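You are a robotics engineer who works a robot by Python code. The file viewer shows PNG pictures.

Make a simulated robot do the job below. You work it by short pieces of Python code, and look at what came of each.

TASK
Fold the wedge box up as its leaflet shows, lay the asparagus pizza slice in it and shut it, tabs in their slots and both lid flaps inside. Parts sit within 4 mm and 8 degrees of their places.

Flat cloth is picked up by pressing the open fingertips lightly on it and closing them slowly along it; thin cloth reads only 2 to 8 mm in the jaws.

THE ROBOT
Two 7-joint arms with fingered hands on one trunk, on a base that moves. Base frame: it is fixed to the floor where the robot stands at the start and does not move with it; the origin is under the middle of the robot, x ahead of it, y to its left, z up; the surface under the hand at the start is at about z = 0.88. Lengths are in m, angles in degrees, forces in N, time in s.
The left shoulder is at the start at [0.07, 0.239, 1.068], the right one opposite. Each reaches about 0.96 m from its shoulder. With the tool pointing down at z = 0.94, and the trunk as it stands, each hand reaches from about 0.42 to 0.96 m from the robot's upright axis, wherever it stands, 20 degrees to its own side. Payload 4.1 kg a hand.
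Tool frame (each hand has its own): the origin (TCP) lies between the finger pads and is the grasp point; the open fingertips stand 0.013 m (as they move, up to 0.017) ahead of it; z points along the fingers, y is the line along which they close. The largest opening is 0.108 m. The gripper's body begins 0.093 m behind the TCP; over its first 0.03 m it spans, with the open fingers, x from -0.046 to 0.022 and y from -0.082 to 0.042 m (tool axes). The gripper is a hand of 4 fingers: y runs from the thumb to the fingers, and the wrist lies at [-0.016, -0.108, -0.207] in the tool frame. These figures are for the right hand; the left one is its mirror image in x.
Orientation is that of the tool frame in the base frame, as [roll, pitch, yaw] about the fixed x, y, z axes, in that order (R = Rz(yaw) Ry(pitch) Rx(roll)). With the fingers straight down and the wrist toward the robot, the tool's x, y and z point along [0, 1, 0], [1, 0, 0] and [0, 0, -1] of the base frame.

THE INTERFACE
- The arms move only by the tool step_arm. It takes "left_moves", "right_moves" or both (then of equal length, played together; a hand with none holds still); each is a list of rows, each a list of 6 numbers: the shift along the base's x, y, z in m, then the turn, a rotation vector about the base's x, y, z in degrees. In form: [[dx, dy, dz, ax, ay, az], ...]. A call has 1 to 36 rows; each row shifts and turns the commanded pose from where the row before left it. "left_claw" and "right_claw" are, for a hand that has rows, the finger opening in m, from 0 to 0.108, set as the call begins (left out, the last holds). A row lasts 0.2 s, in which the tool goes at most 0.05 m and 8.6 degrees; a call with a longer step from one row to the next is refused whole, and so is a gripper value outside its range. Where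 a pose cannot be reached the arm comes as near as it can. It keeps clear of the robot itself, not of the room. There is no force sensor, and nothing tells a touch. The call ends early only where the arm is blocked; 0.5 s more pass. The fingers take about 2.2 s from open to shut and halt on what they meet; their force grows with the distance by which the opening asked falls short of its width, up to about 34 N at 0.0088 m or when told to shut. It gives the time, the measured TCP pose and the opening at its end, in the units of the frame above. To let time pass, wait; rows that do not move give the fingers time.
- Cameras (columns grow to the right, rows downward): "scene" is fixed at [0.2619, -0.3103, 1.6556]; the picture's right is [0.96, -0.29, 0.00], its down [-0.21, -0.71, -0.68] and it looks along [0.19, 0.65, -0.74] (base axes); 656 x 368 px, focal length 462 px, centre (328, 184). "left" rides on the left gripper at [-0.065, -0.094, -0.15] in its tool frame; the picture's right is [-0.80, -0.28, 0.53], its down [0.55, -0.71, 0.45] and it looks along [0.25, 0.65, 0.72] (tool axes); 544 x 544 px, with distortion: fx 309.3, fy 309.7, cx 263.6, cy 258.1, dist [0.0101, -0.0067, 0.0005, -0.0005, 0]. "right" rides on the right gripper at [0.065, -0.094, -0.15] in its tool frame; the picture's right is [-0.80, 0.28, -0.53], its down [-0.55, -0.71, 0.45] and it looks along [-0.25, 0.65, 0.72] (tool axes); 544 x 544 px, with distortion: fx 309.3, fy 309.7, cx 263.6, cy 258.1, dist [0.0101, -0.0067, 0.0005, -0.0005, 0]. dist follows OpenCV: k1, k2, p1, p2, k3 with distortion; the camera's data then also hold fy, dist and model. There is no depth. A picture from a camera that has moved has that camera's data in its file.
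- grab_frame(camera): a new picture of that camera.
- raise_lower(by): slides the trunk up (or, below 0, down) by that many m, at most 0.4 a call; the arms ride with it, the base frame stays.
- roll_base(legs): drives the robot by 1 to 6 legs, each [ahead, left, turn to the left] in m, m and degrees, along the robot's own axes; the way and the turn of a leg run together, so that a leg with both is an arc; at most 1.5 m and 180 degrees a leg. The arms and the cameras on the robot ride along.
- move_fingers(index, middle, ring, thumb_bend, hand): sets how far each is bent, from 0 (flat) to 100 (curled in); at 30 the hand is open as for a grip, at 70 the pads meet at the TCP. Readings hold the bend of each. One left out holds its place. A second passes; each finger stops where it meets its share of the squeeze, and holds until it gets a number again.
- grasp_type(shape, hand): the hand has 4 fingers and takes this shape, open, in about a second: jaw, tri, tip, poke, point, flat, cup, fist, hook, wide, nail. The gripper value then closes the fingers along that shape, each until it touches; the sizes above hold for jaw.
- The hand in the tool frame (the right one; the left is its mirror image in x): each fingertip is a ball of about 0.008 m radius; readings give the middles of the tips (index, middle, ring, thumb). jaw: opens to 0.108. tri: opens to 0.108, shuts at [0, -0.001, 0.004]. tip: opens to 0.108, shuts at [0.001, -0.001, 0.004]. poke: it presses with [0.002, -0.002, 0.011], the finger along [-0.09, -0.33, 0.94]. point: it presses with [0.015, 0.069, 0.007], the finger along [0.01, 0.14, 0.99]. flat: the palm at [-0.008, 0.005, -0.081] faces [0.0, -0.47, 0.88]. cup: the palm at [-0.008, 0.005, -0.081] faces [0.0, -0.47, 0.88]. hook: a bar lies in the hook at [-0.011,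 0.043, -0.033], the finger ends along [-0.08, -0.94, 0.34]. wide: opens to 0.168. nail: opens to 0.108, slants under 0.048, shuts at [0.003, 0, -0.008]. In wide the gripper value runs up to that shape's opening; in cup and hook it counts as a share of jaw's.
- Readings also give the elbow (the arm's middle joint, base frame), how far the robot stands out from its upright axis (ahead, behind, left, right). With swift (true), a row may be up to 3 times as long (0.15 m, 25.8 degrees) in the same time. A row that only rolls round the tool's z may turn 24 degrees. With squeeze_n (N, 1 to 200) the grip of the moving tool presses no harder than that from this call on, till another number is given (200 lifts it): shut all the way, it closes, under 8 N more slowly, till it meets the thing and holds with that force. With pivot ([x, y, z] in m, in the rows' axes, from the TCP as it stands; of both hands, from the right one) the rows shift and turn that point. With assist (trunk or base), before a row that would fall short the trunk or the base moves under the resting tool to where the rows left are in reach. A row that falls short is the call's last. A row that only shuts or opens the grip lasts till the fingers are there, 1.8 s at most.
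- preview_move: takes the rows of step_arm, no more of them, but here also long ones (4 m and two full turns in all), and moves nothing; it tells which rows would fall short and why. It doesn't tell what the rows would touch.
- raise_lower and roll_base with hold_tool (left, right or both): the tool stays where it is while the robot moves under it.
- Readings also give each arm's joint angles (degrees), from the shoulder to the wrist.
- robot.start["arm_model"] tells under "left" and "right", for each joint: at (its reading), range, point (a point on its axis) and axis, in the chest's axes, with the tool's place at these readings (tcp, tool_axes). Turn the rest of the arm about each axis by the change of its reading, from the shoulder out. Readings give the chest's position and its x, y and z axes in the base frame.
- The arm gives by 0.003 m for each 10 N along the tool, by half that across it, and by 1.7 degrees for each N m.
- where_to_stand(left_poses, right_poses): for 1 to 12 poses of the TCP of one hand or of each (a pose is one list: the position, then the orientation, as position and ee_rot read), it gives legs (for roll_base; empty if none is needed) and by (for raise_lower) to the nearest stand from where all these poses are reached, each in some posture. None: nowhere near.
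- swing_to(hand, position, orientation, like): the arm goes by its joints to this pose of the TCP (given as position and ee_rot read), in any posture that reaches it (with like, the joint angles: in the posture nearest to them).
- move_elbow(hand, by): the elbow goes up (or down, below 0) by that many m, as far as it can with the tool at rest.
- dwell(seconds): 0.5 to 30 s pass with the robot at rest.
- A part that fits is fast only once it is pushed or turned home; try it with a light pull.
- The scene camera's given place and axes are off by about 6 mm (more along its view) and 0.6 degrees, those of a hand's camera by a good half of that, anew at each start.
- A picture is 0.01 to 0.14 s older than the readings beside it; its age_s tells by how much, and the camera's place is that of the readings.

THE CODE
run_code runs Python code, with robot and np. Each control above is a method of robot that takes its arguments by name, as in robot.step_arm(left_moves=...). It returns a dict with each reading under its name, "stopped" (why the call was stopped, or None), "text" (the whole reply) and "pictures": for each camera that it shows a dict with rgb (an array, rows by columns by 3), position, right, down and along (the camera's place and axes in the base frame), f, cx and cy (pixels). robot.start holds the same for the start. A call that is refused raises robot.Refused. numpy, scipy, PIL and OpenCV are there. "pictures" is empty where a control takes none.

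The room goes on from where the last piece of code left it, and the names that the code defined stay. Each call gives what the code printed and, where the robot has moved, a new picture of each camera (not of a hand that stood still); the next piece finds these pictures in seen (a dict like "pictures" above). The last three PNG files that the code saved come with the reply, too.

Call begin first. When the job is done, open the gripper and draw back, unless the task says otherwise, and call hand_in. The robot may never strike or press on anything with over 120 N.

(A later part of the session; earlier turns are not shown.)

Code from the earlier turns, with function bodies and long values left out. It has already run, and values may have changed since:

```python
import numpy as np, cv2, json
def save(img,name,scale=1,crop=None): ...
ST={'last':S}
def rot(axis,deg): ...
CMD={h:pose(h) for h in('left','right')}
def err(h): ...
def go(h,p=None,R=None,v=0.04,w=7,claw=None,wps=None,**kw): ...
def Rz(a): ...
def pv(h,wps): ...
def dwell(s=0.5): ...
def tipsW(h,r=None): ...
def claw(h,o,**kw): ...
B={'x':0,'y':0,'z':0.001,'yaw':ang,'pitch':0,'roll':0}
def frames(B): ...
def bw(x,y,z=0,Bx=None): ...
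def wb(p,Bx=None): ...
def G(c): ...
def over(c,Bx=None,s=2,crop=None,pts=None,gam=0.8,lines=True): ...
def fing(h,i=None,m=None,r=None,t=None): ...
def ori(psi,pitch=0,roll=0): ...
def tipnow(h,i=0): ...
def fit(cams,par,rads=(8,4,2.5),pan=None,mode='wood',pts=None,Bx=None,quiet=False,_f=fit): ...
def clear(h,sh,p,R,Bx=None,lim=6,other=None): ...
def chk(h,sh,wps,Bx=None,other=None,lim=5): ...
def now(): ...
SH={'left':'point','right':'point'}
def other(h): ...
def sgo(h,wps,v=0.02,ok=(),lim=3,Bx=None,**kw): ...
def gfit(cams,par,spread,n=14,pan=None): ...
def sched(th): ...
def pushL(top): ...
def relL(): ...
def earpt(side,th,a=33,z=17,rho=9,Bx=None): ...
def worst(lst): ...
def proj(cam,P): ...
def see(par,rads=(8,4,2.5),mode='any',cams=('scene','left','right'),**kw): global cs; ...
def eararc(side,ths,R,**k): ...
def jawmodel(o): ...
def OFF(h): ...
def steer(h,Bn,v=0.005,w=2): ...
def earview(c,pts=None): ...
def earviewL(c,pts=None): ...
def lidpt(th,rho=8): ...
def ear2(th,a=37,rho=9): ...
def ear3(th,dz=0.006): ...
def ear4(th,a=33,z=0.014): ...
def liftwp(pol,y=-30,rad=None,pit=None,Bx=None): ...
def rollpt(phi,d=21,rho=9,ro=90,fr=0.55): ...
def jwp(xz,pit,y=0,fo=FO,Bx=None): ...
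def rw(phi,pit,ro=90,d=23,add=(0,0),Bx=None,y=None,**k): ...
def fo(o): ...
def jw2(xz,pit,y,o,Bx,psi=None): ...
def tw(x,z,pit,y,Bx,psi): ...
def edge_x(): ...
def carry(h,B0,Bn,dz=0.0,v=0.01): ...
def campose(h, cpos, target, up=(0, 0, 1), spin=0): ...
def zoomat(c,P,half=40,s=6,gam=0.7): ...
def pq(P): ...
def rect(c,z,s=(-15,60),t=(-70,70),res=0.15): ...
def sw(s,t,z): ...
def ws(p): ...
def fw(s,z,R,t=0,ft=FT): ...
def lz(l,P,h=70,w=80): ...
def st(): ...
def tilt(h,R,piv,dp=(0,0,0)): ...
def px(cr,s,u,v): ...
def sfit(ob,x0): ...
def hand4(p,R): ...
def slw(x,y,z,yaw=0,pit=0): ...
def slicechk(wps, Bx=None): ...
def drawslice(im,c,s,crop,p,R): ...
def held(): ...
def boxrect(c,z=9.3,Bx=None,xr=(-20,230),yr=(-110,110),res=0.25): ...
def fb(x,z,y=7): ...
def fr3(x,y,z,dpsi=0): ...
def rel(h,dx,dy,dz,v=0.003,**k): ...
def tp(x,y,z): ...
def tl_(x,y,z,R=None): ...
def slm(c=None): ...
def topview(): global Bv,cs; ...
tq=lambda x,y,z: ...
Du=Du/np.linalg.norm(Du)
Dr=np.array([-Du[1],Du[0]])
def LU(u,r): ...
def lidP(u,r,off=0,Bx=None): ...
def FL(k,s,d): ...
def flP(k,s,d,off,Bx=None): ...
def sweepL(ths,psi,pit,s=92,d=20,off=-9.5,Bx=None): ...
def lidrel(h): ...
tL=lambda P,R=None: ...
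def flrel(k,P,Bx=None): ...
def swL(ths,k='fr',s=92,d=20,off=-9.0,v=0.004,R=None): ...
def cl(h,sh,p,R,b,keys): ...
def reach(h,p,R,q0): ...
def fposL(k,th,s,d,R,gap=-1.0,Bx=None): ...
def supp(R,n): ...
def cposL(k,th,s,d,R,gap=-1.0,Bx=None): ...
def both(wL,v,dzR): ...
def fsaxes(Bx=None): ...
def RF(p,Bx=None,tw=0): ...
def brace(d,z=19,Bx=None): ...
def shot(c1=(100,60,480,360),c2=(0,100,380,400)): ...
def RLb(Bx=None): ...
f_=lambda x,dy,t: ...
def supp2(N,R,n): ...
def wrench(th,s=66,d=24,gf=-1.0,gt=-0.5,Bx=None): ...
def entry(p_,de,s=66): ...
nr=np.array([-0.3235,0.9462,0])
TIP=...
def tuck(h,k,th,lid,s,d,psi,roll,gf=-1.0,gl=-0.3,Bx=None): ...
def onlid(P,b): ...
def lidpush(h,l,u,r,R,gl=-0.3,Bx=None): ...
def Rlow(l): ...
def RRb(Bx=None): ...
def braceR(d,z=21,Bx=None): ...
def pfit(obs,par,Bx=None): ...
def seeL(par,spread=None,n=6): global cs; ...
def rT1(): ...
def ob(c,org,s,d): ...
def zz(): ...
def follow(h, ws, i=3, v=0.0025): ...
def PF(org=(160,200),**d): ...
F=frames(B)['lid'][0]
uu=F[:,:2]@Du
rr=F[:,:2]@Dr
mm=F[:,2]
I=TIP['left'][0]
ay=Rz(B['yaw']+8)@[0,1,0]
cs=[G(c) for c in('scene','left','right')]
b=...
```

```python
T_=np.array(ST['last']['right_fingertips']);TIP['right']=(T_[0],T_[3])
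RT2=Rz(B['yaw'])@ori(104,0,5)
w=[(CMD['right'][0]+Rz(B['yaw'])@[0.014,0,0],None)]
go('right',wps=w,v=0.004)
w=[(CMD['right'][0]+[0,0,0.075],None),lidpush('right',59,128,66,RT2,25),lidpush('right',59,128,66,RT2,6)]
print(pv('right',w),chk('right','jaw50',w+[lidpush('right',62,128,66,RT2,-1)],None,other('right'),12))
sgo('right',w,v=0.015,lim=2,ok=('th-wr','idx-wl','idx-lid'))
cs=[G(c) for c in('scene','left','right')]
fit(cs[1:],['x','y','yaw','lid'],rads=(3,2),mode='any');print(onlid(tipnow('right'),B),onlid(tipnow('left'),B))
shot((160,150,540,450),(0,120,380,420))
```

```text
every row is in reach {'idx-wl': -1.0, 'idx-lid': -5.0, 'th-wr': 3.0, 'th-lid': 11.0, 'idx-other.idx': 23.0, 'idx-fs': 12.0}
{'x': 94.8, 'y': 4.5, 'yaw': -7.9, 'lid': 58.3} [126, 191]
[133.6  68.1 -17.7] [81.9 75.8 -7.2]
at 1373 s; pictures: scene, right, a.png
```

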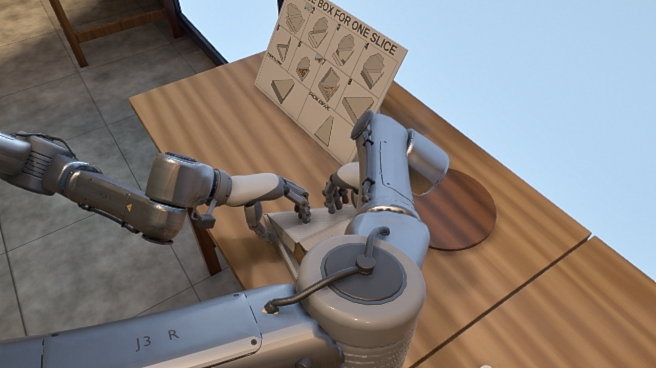

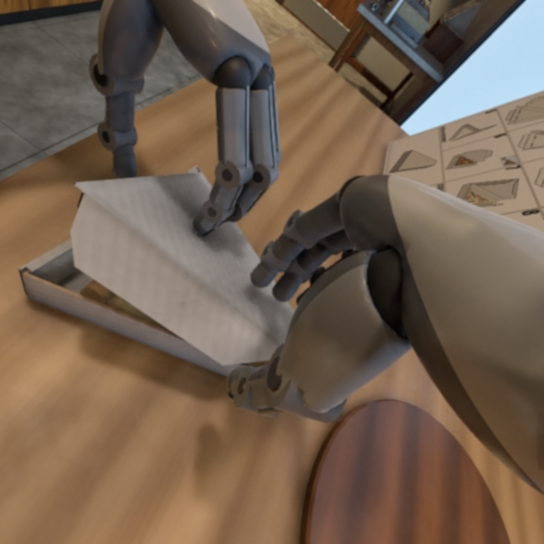

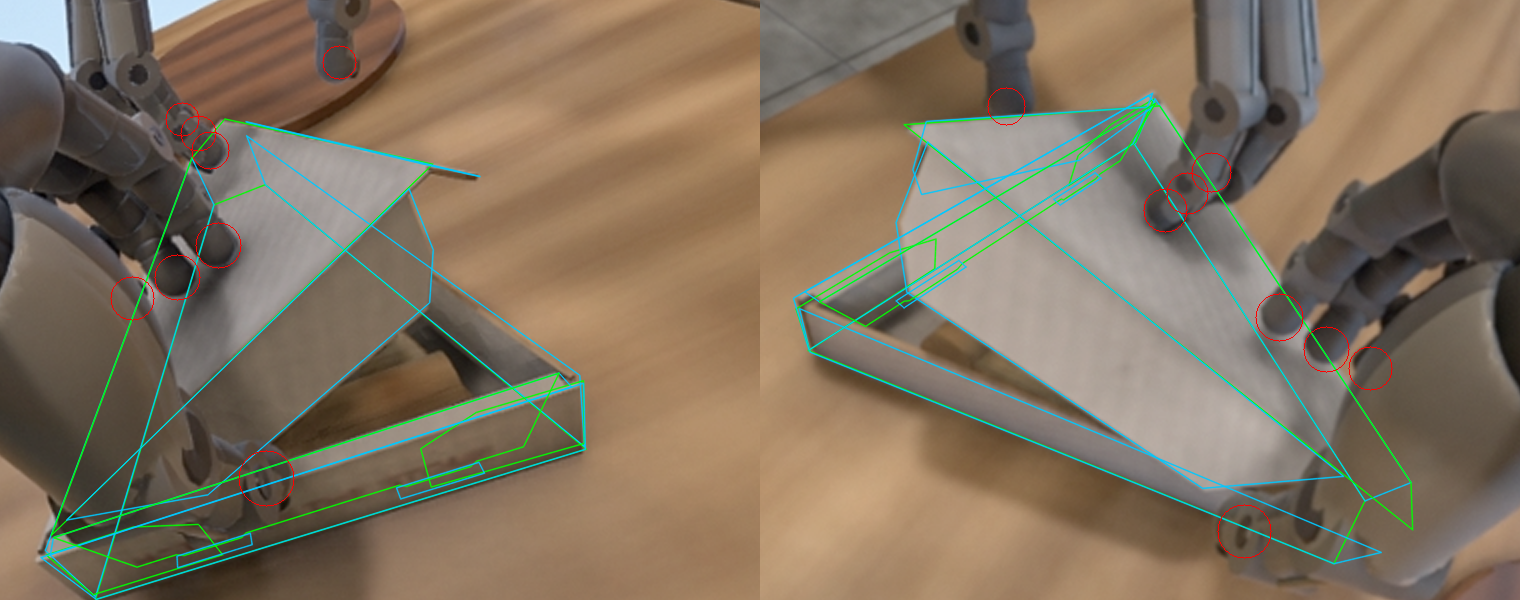

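```python
F=frames(B)['lid'][0];uu=F[:,:2]@Du;rr=F[:,:2]@Dr;mm=F[:,2]
go('right',wps=[(CMD['right'][0]-uu*0.012+rr*0.004+mm*0.004,None),(CMD['right'][0]-uu*0.012+rr*0.004+mm*0.0135,None)],v=0.003)
B['lid']=61.5;cs=[G(c) for c in('scene','left','right')]
fit(cs[1:],['x','y','yaw','lid'],rads=(5,3,2),mode='any');print(onlid(tipnow('right'),B),onlid(tipnow('left'),B))
go('left',CMD['left'][0]-mm*0.02,v=0.006)
cs=[G(c) for c in('scene','left','right')]
fit(cs[1:],['x','y','yaw','lid'],rads=(5,3,2),mode='any');print(onlid(tipnow('right'),B),onlid(tipnow('left'),B))
shot((160,150,540,450),(0,120,380,420))
```

```text
{'x': 93.5, 'y': 3.9, 'yaw': -7.7, 'lid': 59.4} [126, 179]
[122.6  71.1  -7.9] [83.  74.9 -8.7]
{'x': 93.2, 'y': 4.2, 'yaw': -7.7, 'lid': 59.7} [172, 179]
[121.9  70.5  -7.7] [ 83.3  73.7 -29.5]
at 1376 s; pictures: scene, right, left, a.png
```

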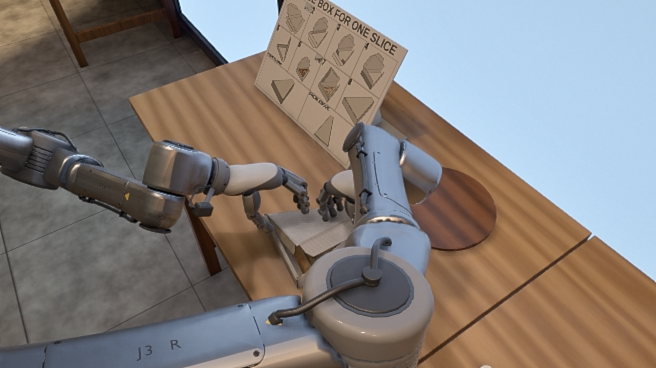

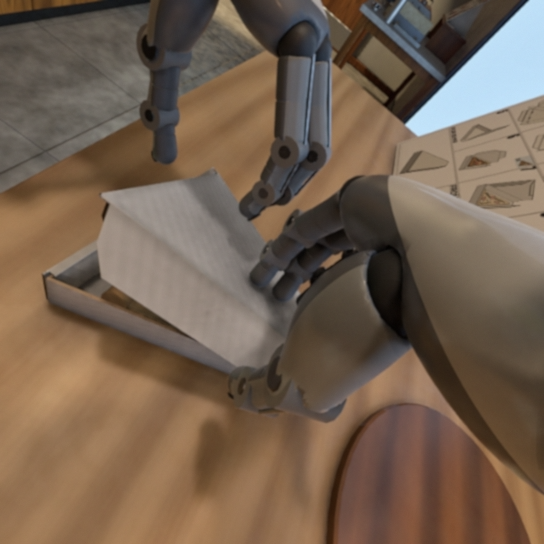

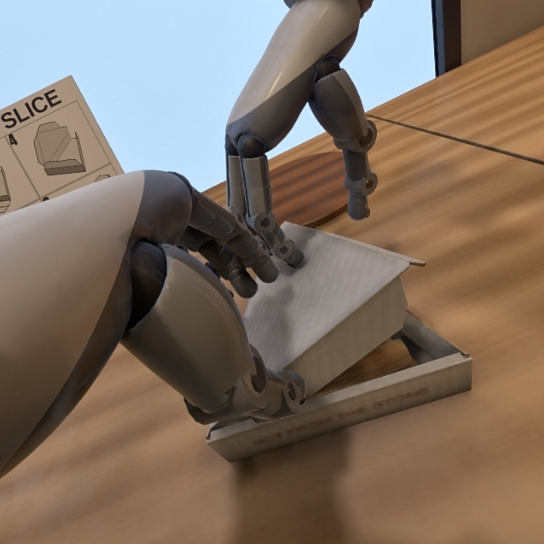

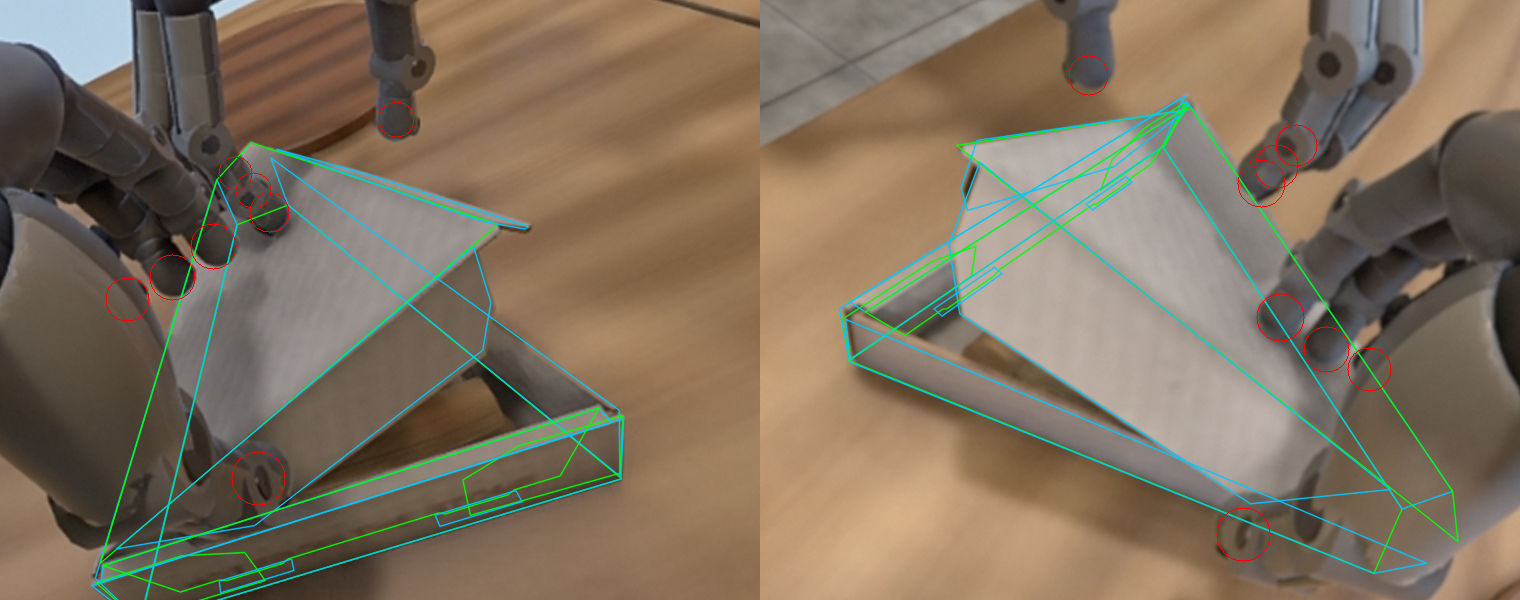

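```python
go('right',CMD['right'][0]+mm*0.002,v=0.002)
w=[(CMD['left'][0]+Rz(B['yaw'])@[-0.03,0.06,0.02],None),(brace(45,90)[0],RLb())]
print(pv('left',w+[brace(25,21),brace(6,21)]))
sgo('left',w,v=0.03)
claw('left',0.108);fing('left',t=97);dwell(0.8);SH['left']='f3'
cs=[G(c) for c in('scene','left','right')]
fit(cs[1:],['x','y','yaw','lid'],rads=(5,3,2),mode='any');print(onlid(tipnow('right'),B))
sgo('left',[brace(30,40),brace(18,22)],v=0.015)
go('left',wps=[brace(5,22)],v=0.003)
cs=[G(c) for c in('scene','left','right')]
fit(cs[1:],['x','y','yaw','lid'],rads=(5,3,2),mode='any');print(onlid(tipnow('right'),B),np.round([wb(t) for t in tipsW('left')],1))
shot((100,0,480,300),(0,120,380,420))
```

```text
every row is in reach
{'x': 94.3, 'y': 5.2, 'yaw': -8.5, 'lid': 62.0} [203, 202]
[120.9  68.2  -8.7]
{'x': 94.6, 'y': 4.4, 'yaw': -8.6, 'lid': 61.4} [169, 182]
[121.2  67.7  -8.3] [[ -9.9  87.1  20.2]
 [  6.4  96.8  19. ]
 [ 19.8 107.2  23.5]
 [-29.8 108.8  50.7]]
at 1391 s; pictures: scene, left, a.png
```

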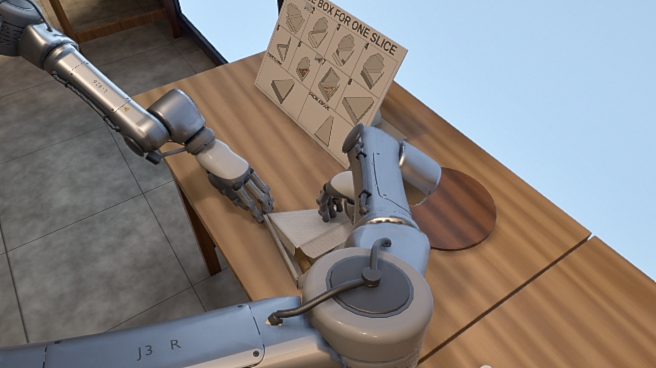

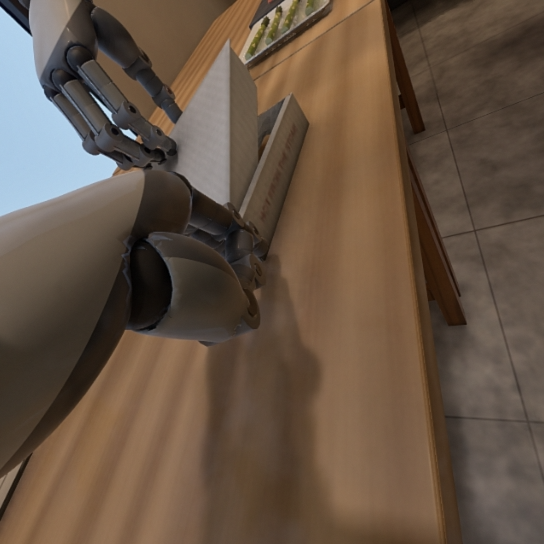

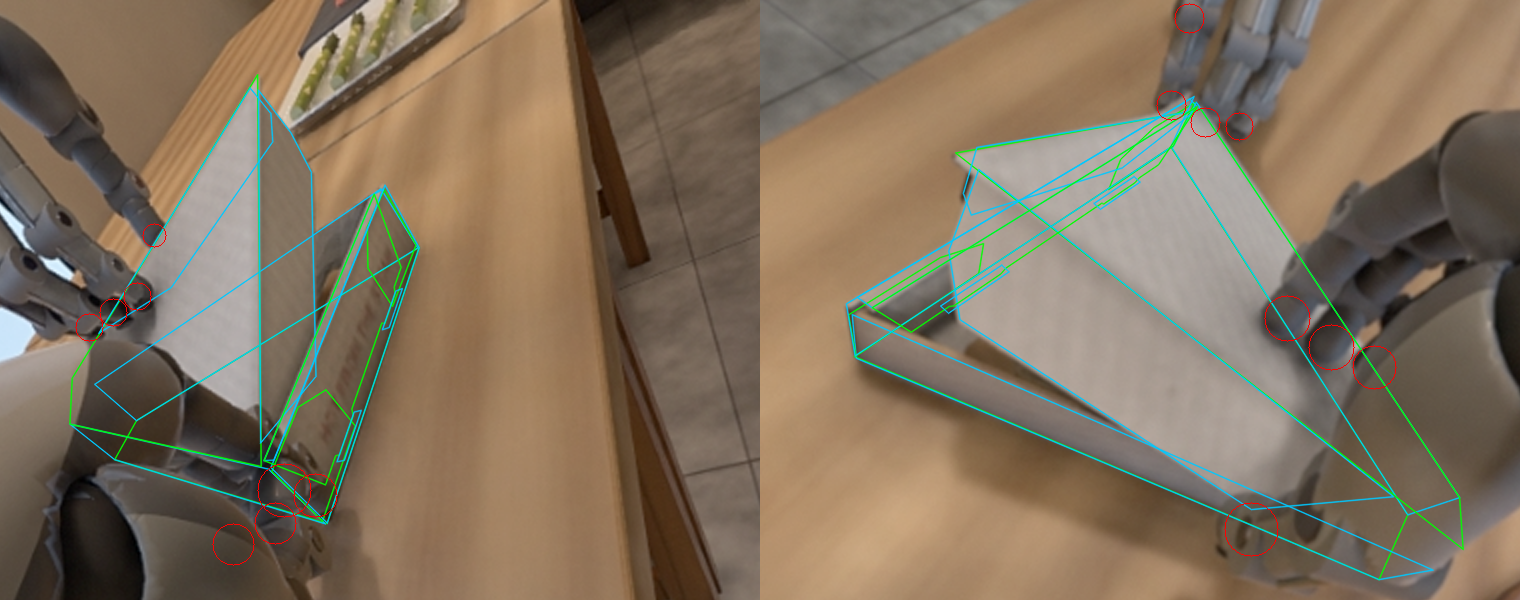

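```python
T_=np.array(ST['last']['right_fingertips']);TIP['right']=(T_[0],T_[3])
S2,PS2,RO2=50,104,5
P,R,pit,b=tuck('right','fs',66,61.5,S2,24,PS2,RO2,gf=6,gl=-0.8);print(pit,onlid(P+R@TIP['right'][0],b))
e0=err('right')[0]/1000;print(e0)
i1=onlid(P+R@TIP['right'][0],b)
w=[lidpush('right',61.5,100,84,RT2,-0.8),lidpush('right',61.5,i1[0]+12,i1[1]+4,R,-0.8),(P,R)]
w=[(p-e0*0.7,R_) for p,R_ in w]
print(chk('right','jaw50',w,None,other('right'),12),pv('right',w))
sgo('right',w,v=0.005,ok=('idx-lid',),w=2)
cs=[G(c) for c in('scene','left','right')]
fit(cs[1:],['x','y','yaw','lid'],rads=(5,3,2),mode='any')
def rT2(): print('idx',onlid(tipnow('right'),B),'th',flrel('fs',tipsW('right')[3])[0],'corner',[round(float(v),1) for P in [wb(flP('fs',119.6,30.3,0))] for v in((P-[0.9,-85.2,0])@nr,P[2])],ST['last']['right_fingertips'][3],ST['last']['left_fingertips'][:2])
rT2();shot((100,0,480,300),(40,170,420,470))
```

```text
-1.0 [71.2 94.6 -9. ]
[0.0029 0.0035 0.0025]
{'idx-lid': -5.0, 'th-fs': 5.0} every row is in reach
{'x': 94.8, 'y': 2.8, 'yaw': -7.8, 'lid': 60.2} [171, 206]
idx [70.2 95.8 -7.4] th [ 50.   25.3 -13.9] corner [-12.6, 54.9] [-0.0032, -0.034, 0.0028] [[-0.0089, 0.0614, 0.0025], [0.0101, 0.0622, 0.0045]]
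at 1395 s; pictures: scene, right, a.png
```

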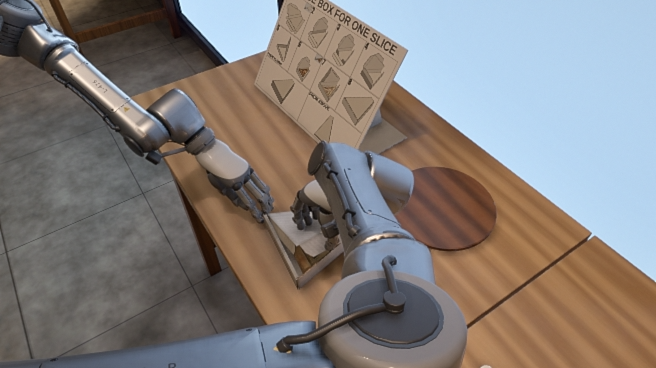

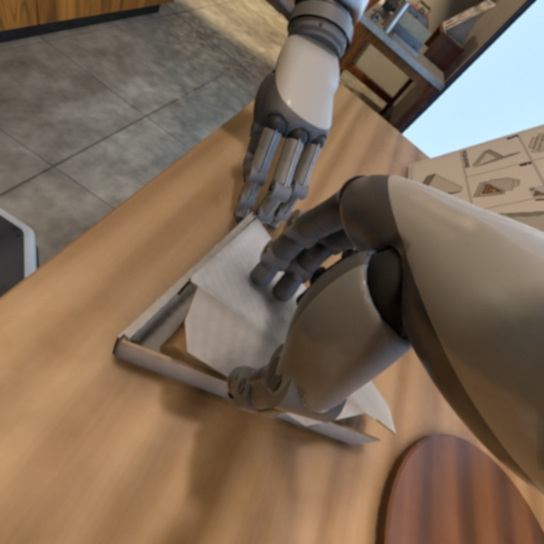

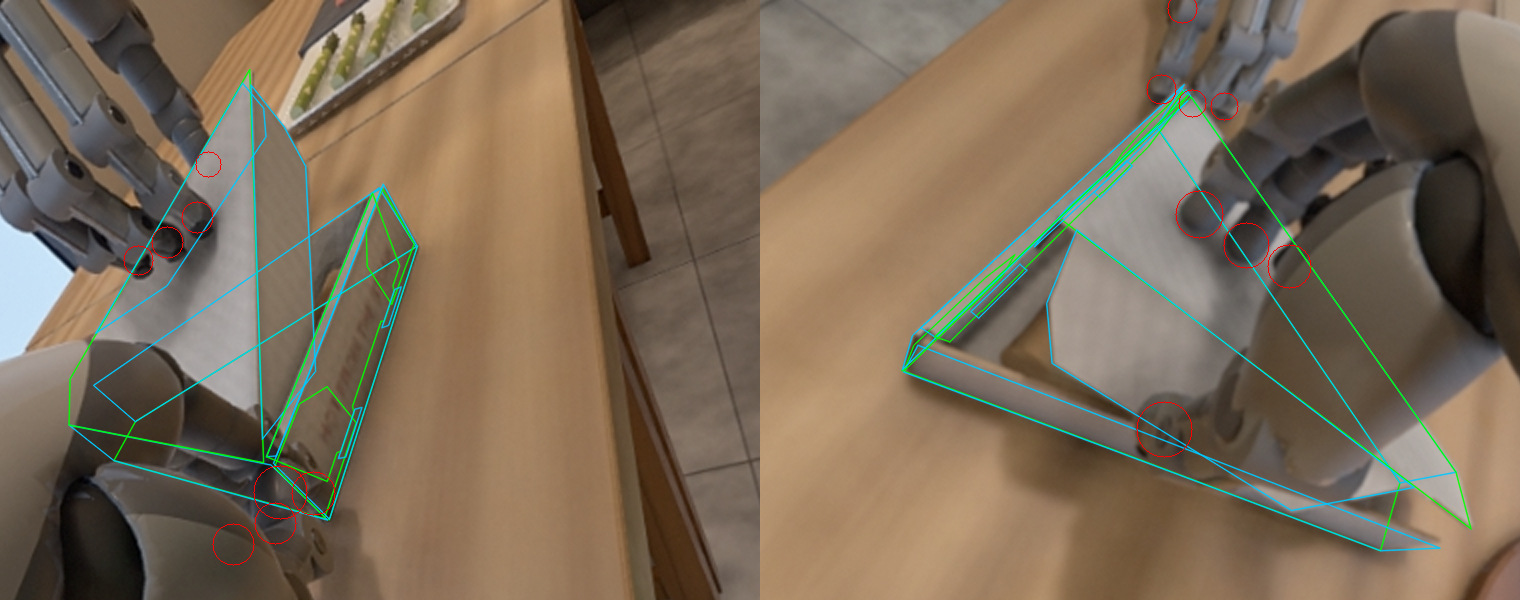

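```python
B['wr']=92;fit(cs[1:],['x','y','yaw','lid','wr','fs'],rads=(3,2),mode='any');rT2()
def T2(th,l,d,gf=-0.5,s=None): return tuck('right','fs',th,l,s or S2,d,PS2,RO2,gf=gf,gl=-0.8)
w=[T2(66,60.5,24.5,5),T2(66,60.5,24.5),T2(80,61,24),T2(92,61.5,23.5)];print([x[2] for x in w])
follow('right',w);B['fs']=85
cs=[G(c) for c in('scene','left','right')]
fit(cs[1:],['x','y','yaw','lid','fs'],rads=(6,4,2),mode='any');rT2()
def z2(): save(np.hstack([over(cs[2],s=3,crop=(100,200,410,470),lines=False),over(cs[2],s=3,crop=(100,200,410,470))]),'a.png')
z2()
```

```text
{'x': 94.8, 'y': 2.7, 'yaw': -7.8, 'lid': 60.1, 'wr': 91.2, 'fs': 63.6} [171, 209]
idx [70.3 95.7 -7.3] th [ 50.   25.9 -12.7] corner [-13.4, 56.0] [-0.0032, -0.034, 0.0028] [[-0.0089, 0.0614, 0.0025], [0.0101, 0.0622, 0.0045]]
[np.float64(-1.0), np.float64(-2.5), np.float64(-7.0), np.float64(-9.0)]
{'x': 93.7, 'y': 3.5, 'yaw': -8.3, 'lid': 63.0, 'fs': 79.4} [159, 217]
idx [61.8 89.8 -9. ] th [48.9 24.7 -7.4] corner [-7.7, 46.2] [-0.0028, -0.0362, 0.0027] [[-0.0086, 0.061, 0.0032], [0.0092, 0.0613, 0.0037]]
at 1396 s; pictures: scene, right, a.png
```

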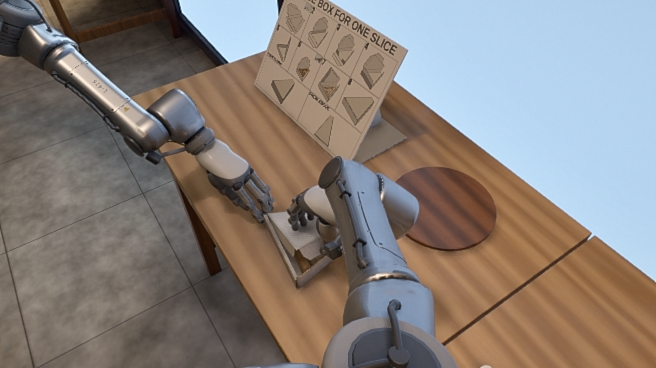

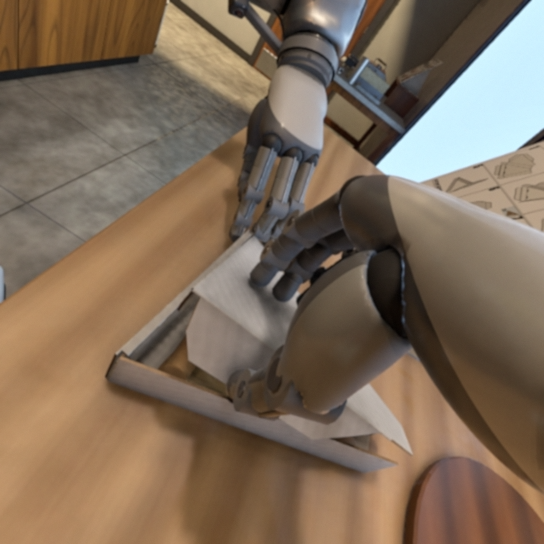

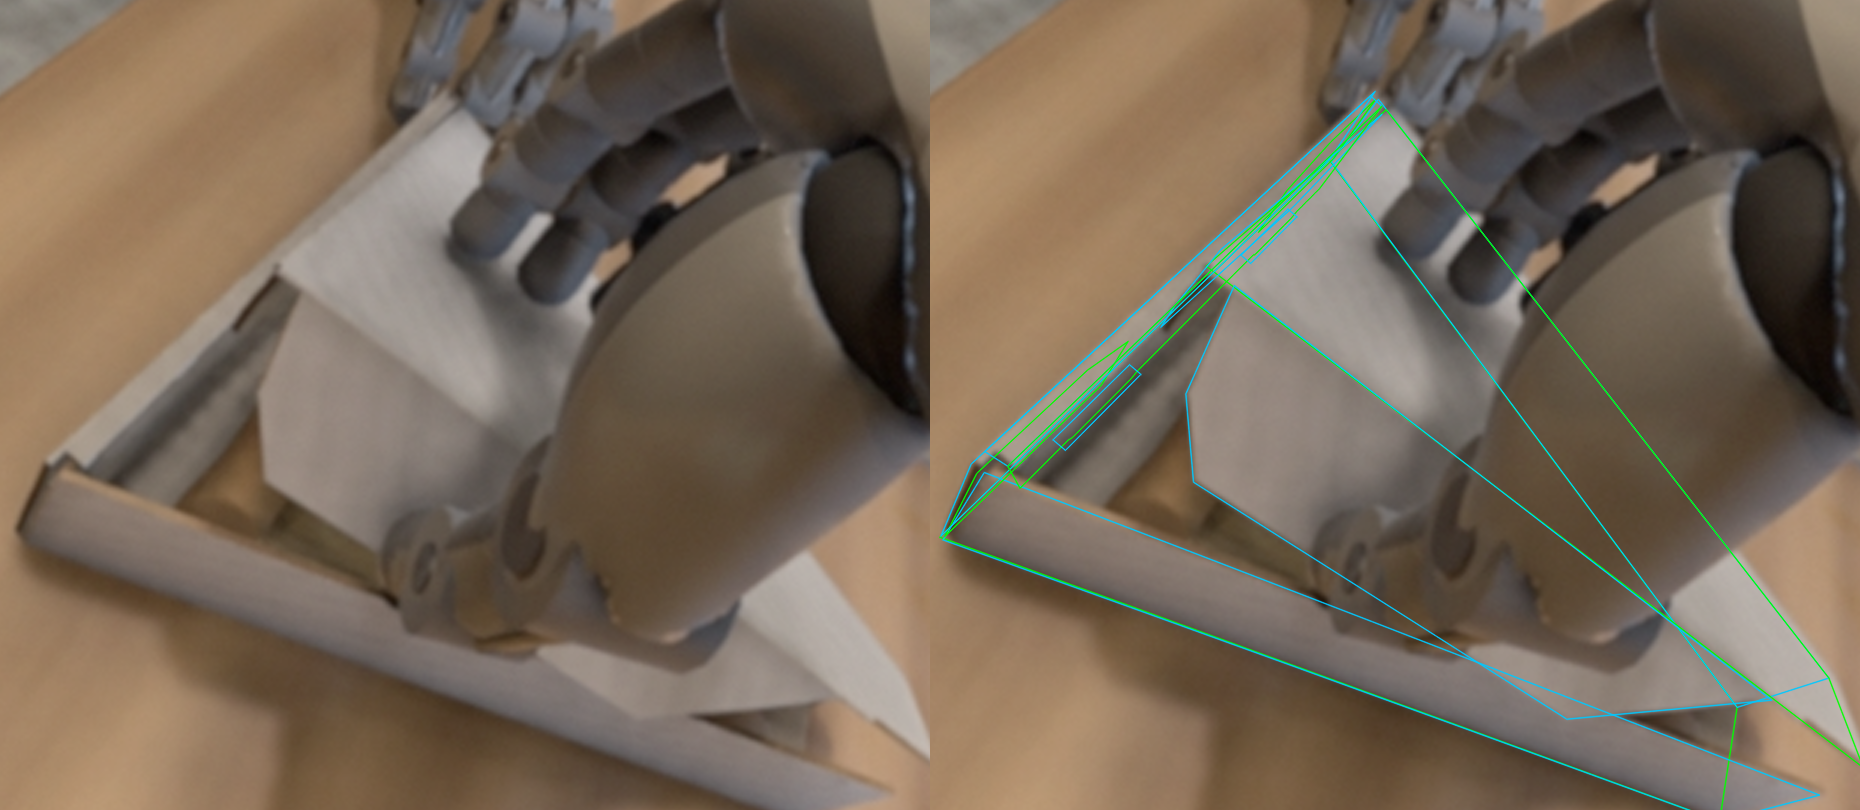

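```python
w=[T2(79.4,63,24),T2(92,62.5,24),T2(103,62.5,23.5)];print([x[2] for x in w])
follow('right',w,v=0.002);B['fs']=99
cs=[G(c) for c in('scene','left','right')]
fit(cs[1:],['x','y','yaw','lid','fs'],rads=(6,4,2),mode='any');rT2()
def z2(): save(np.hstack([over(cs[2],s=3,crop=(90,220,400,500),lines=False),over(cs[2],s=3,crop=(90,220,400,500))]),'a.png')
z2()
```

```text
[np.float64(-8.25), np.float64(-10.25), np.float64(-10.75)]
{'x': 92.5, 'y': 5.0, 'yaw': -8.4, 'lid': 63.3, 'fs': 98.3} [151, 235]
idx [59.3 83.1 -9.3] th [51.7 23.4 -7. ] corner [1.6, 42.1] [-0.003, -0.0357, 0.0026] [[-0.0091, 0.061, 0.0038], [0.0092, 0.0613, 0.0037]]
at 1398 s; pictures: scene, right, a.png
```

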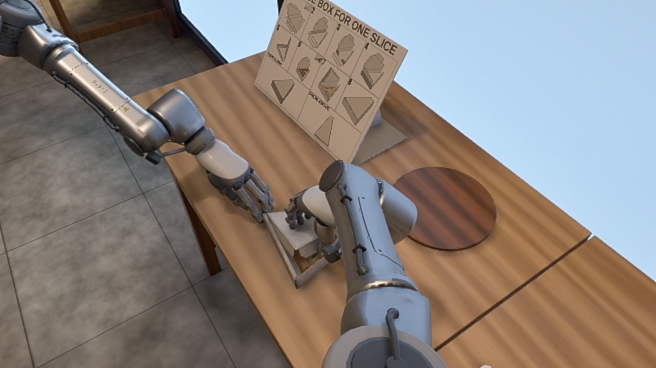

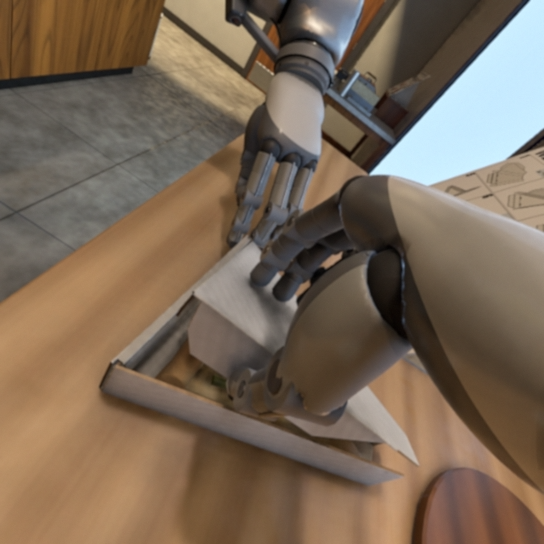

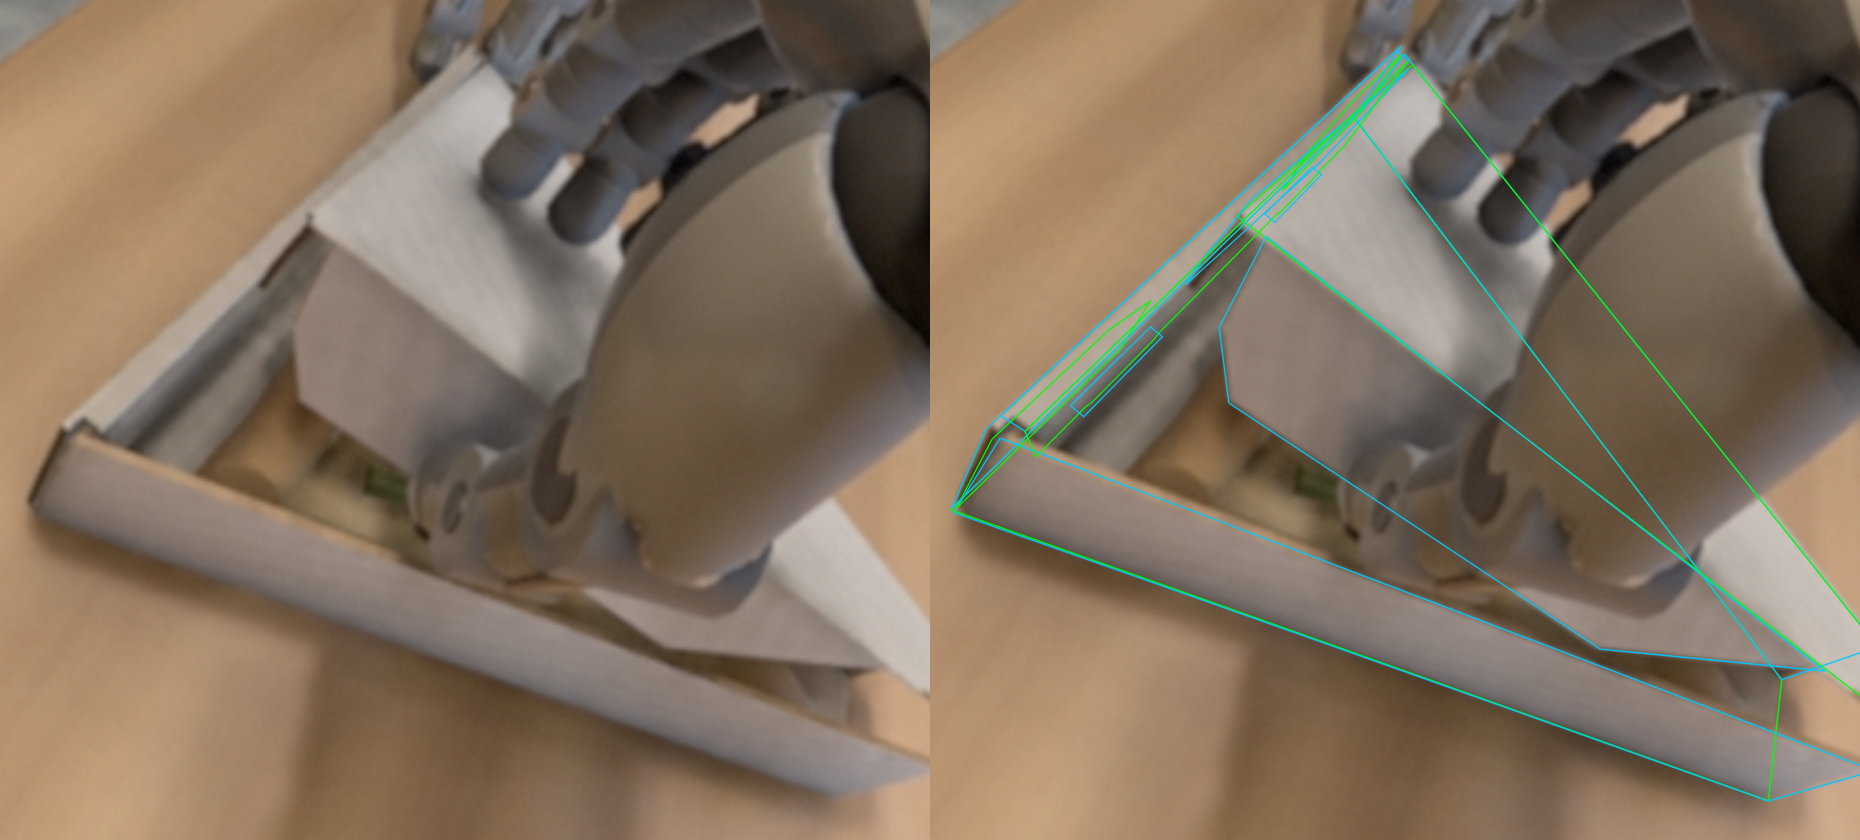

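```python
w=[T2(98.3,63.3,23.4,s=51.7),T2(103,63.3,23.4,s=51.7),T2(103,66,23.4,s=51.7)]
follow('right',w,v=0.0015);B['fs']=102;B['lid']=66
cs=[G(c) for c in('scene','left','right')]
fit(cs[1:],['x','y','yaw','lid','fs'],rads=(4,2.5,2),mode='any');rT2()
b=dict(B,wr=94);fit([cs[2]],['x','y','yaw','lid','fs','wr','z'],rads=(3,2),mode='any',Bx=b)
save(np.hstack([over(cs[2],s=5,crop=(250,360,430,510),lines=False),over(cs[2],b,s=5,crop=(250,360,430,510))]),'a.png')
```

```text
{'x': 93.1, 'y': 5.0, 'yaw': -8.3, 'lid': 66.5, 'fs': 106.1} [157, 238]
idx [57.9 82.5 -9. ] th [51.  23.8 -6.9] corner [5.5, 37.2] [-0.0033, -0.0339, 0.0035] [[-0.0091, 0.061, 0.0038], [0.0112, 0.0617, 0.0042]]
{'x': 93.2, 'y': 3.9, 'yaw': -8.3, 'lid': 66.2, 'fs': 104.9, 'wr': 91.0, 'z': 3.0} [232]
at 1400 s; pictures: scene, right, a.png
```

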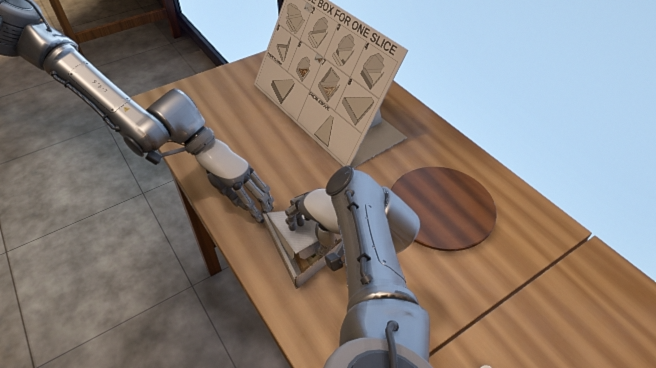

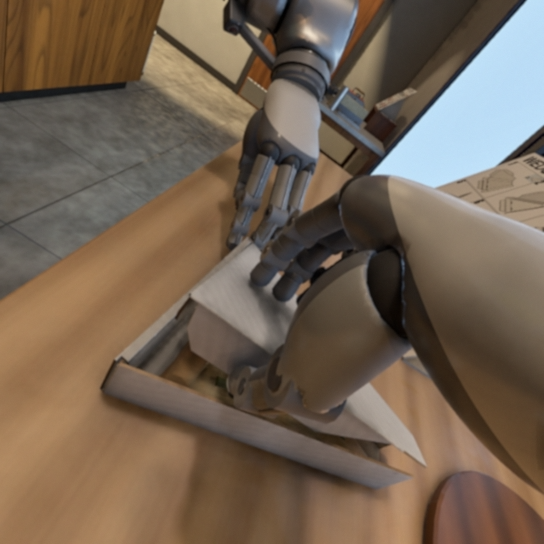

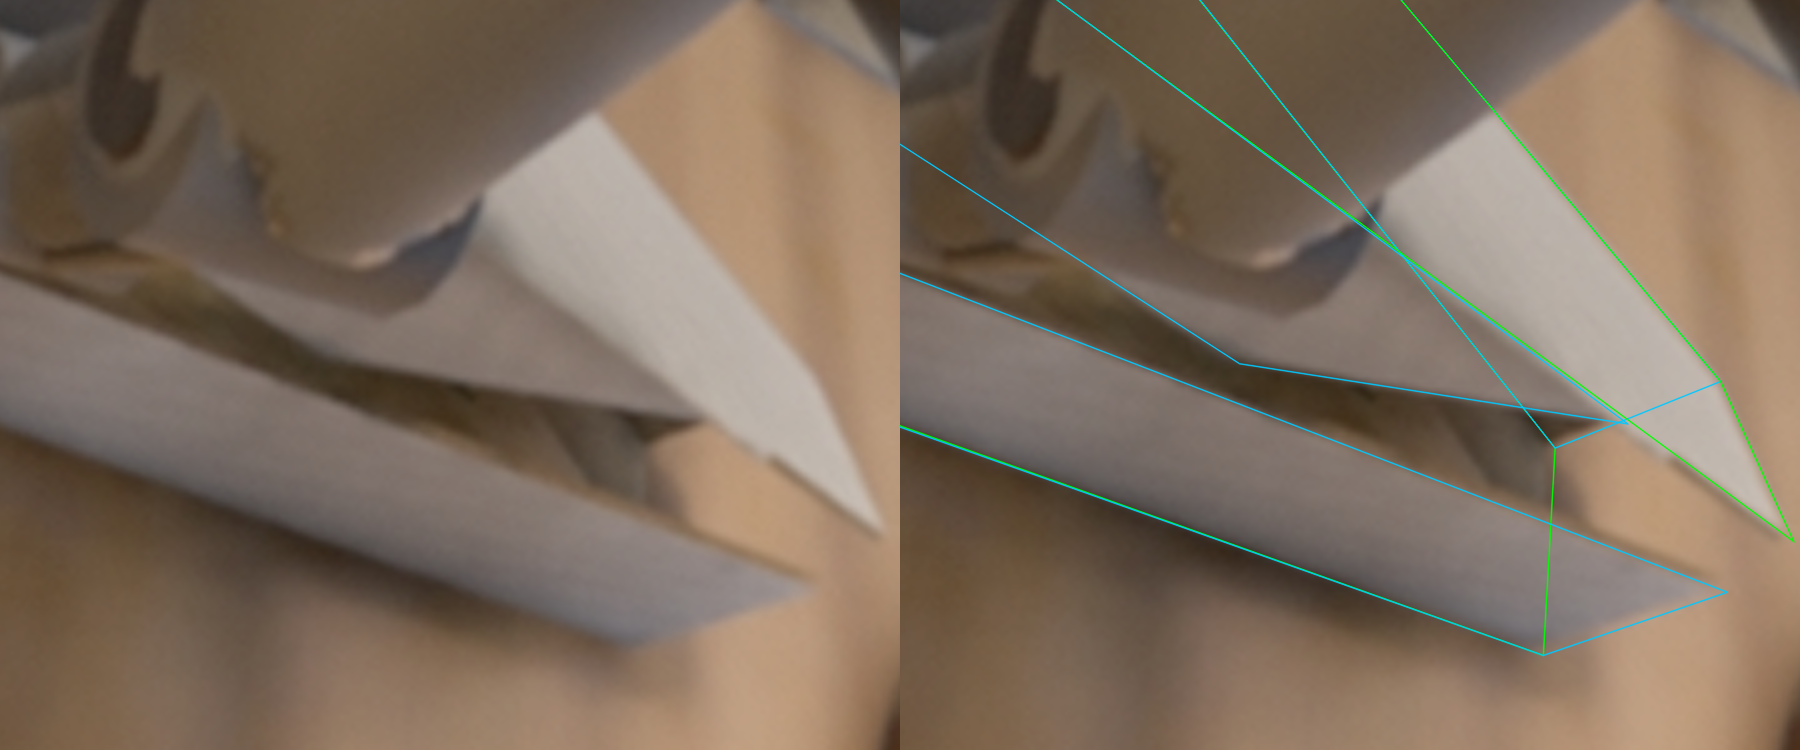

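```python
import inspect
print(B)
print(TIP)
print(now())
```

```text
{'x': 0.09308670931994738, 'y': 0.005008762916431319, 'z': np.float64(0.0005321494605442011), 'yaw': -8.349657609237076, 'pitch': np.float64(-0.22034351256110846), 'roll': np.float64(-0.12392571665190201), 'wr': 91.19257449123891, 'er': 109, 'wl': 91, 'el': 109, 'lid': 66.52873297547073, 'fs': 106.14903172480165, 'fr': np.float64(95.0613511427487), 'ro': 88.5, 'rs': 90, 'ri': 90}
{'left': (array([-0.0092,  0.0361,  0.004 ]), array([ 0.0041, -0.0371,  0.003 ])), 'right': (array([0.0077, 0.0334, 0.0047]), array([-0.0032, -0.034 ,  0.0028]))}
1399.8
at 1400 s; pictures: none, as the robot has not moved
```

```python
cs=[G('scene'),G('left'),G('right')]
rT2();z2()
save(np.hstack([over(cs[1],s=1.7),over(cs[2],s=1.7)]),'b.png')
save(over(cs[0],s=2.5),'c.png')
```

```text
idx [57.9 82.5 -9. ] th [51.  23.8 -6.9] corner [5.5, 37.2] [-0.0033, -0.0339, 0.0035] [[-0.0091, 0.061, 0.0038], [0.0112, 0.0617, 0.0042]]
at 1400 s; pictures: a.png, b.png, c.png
```

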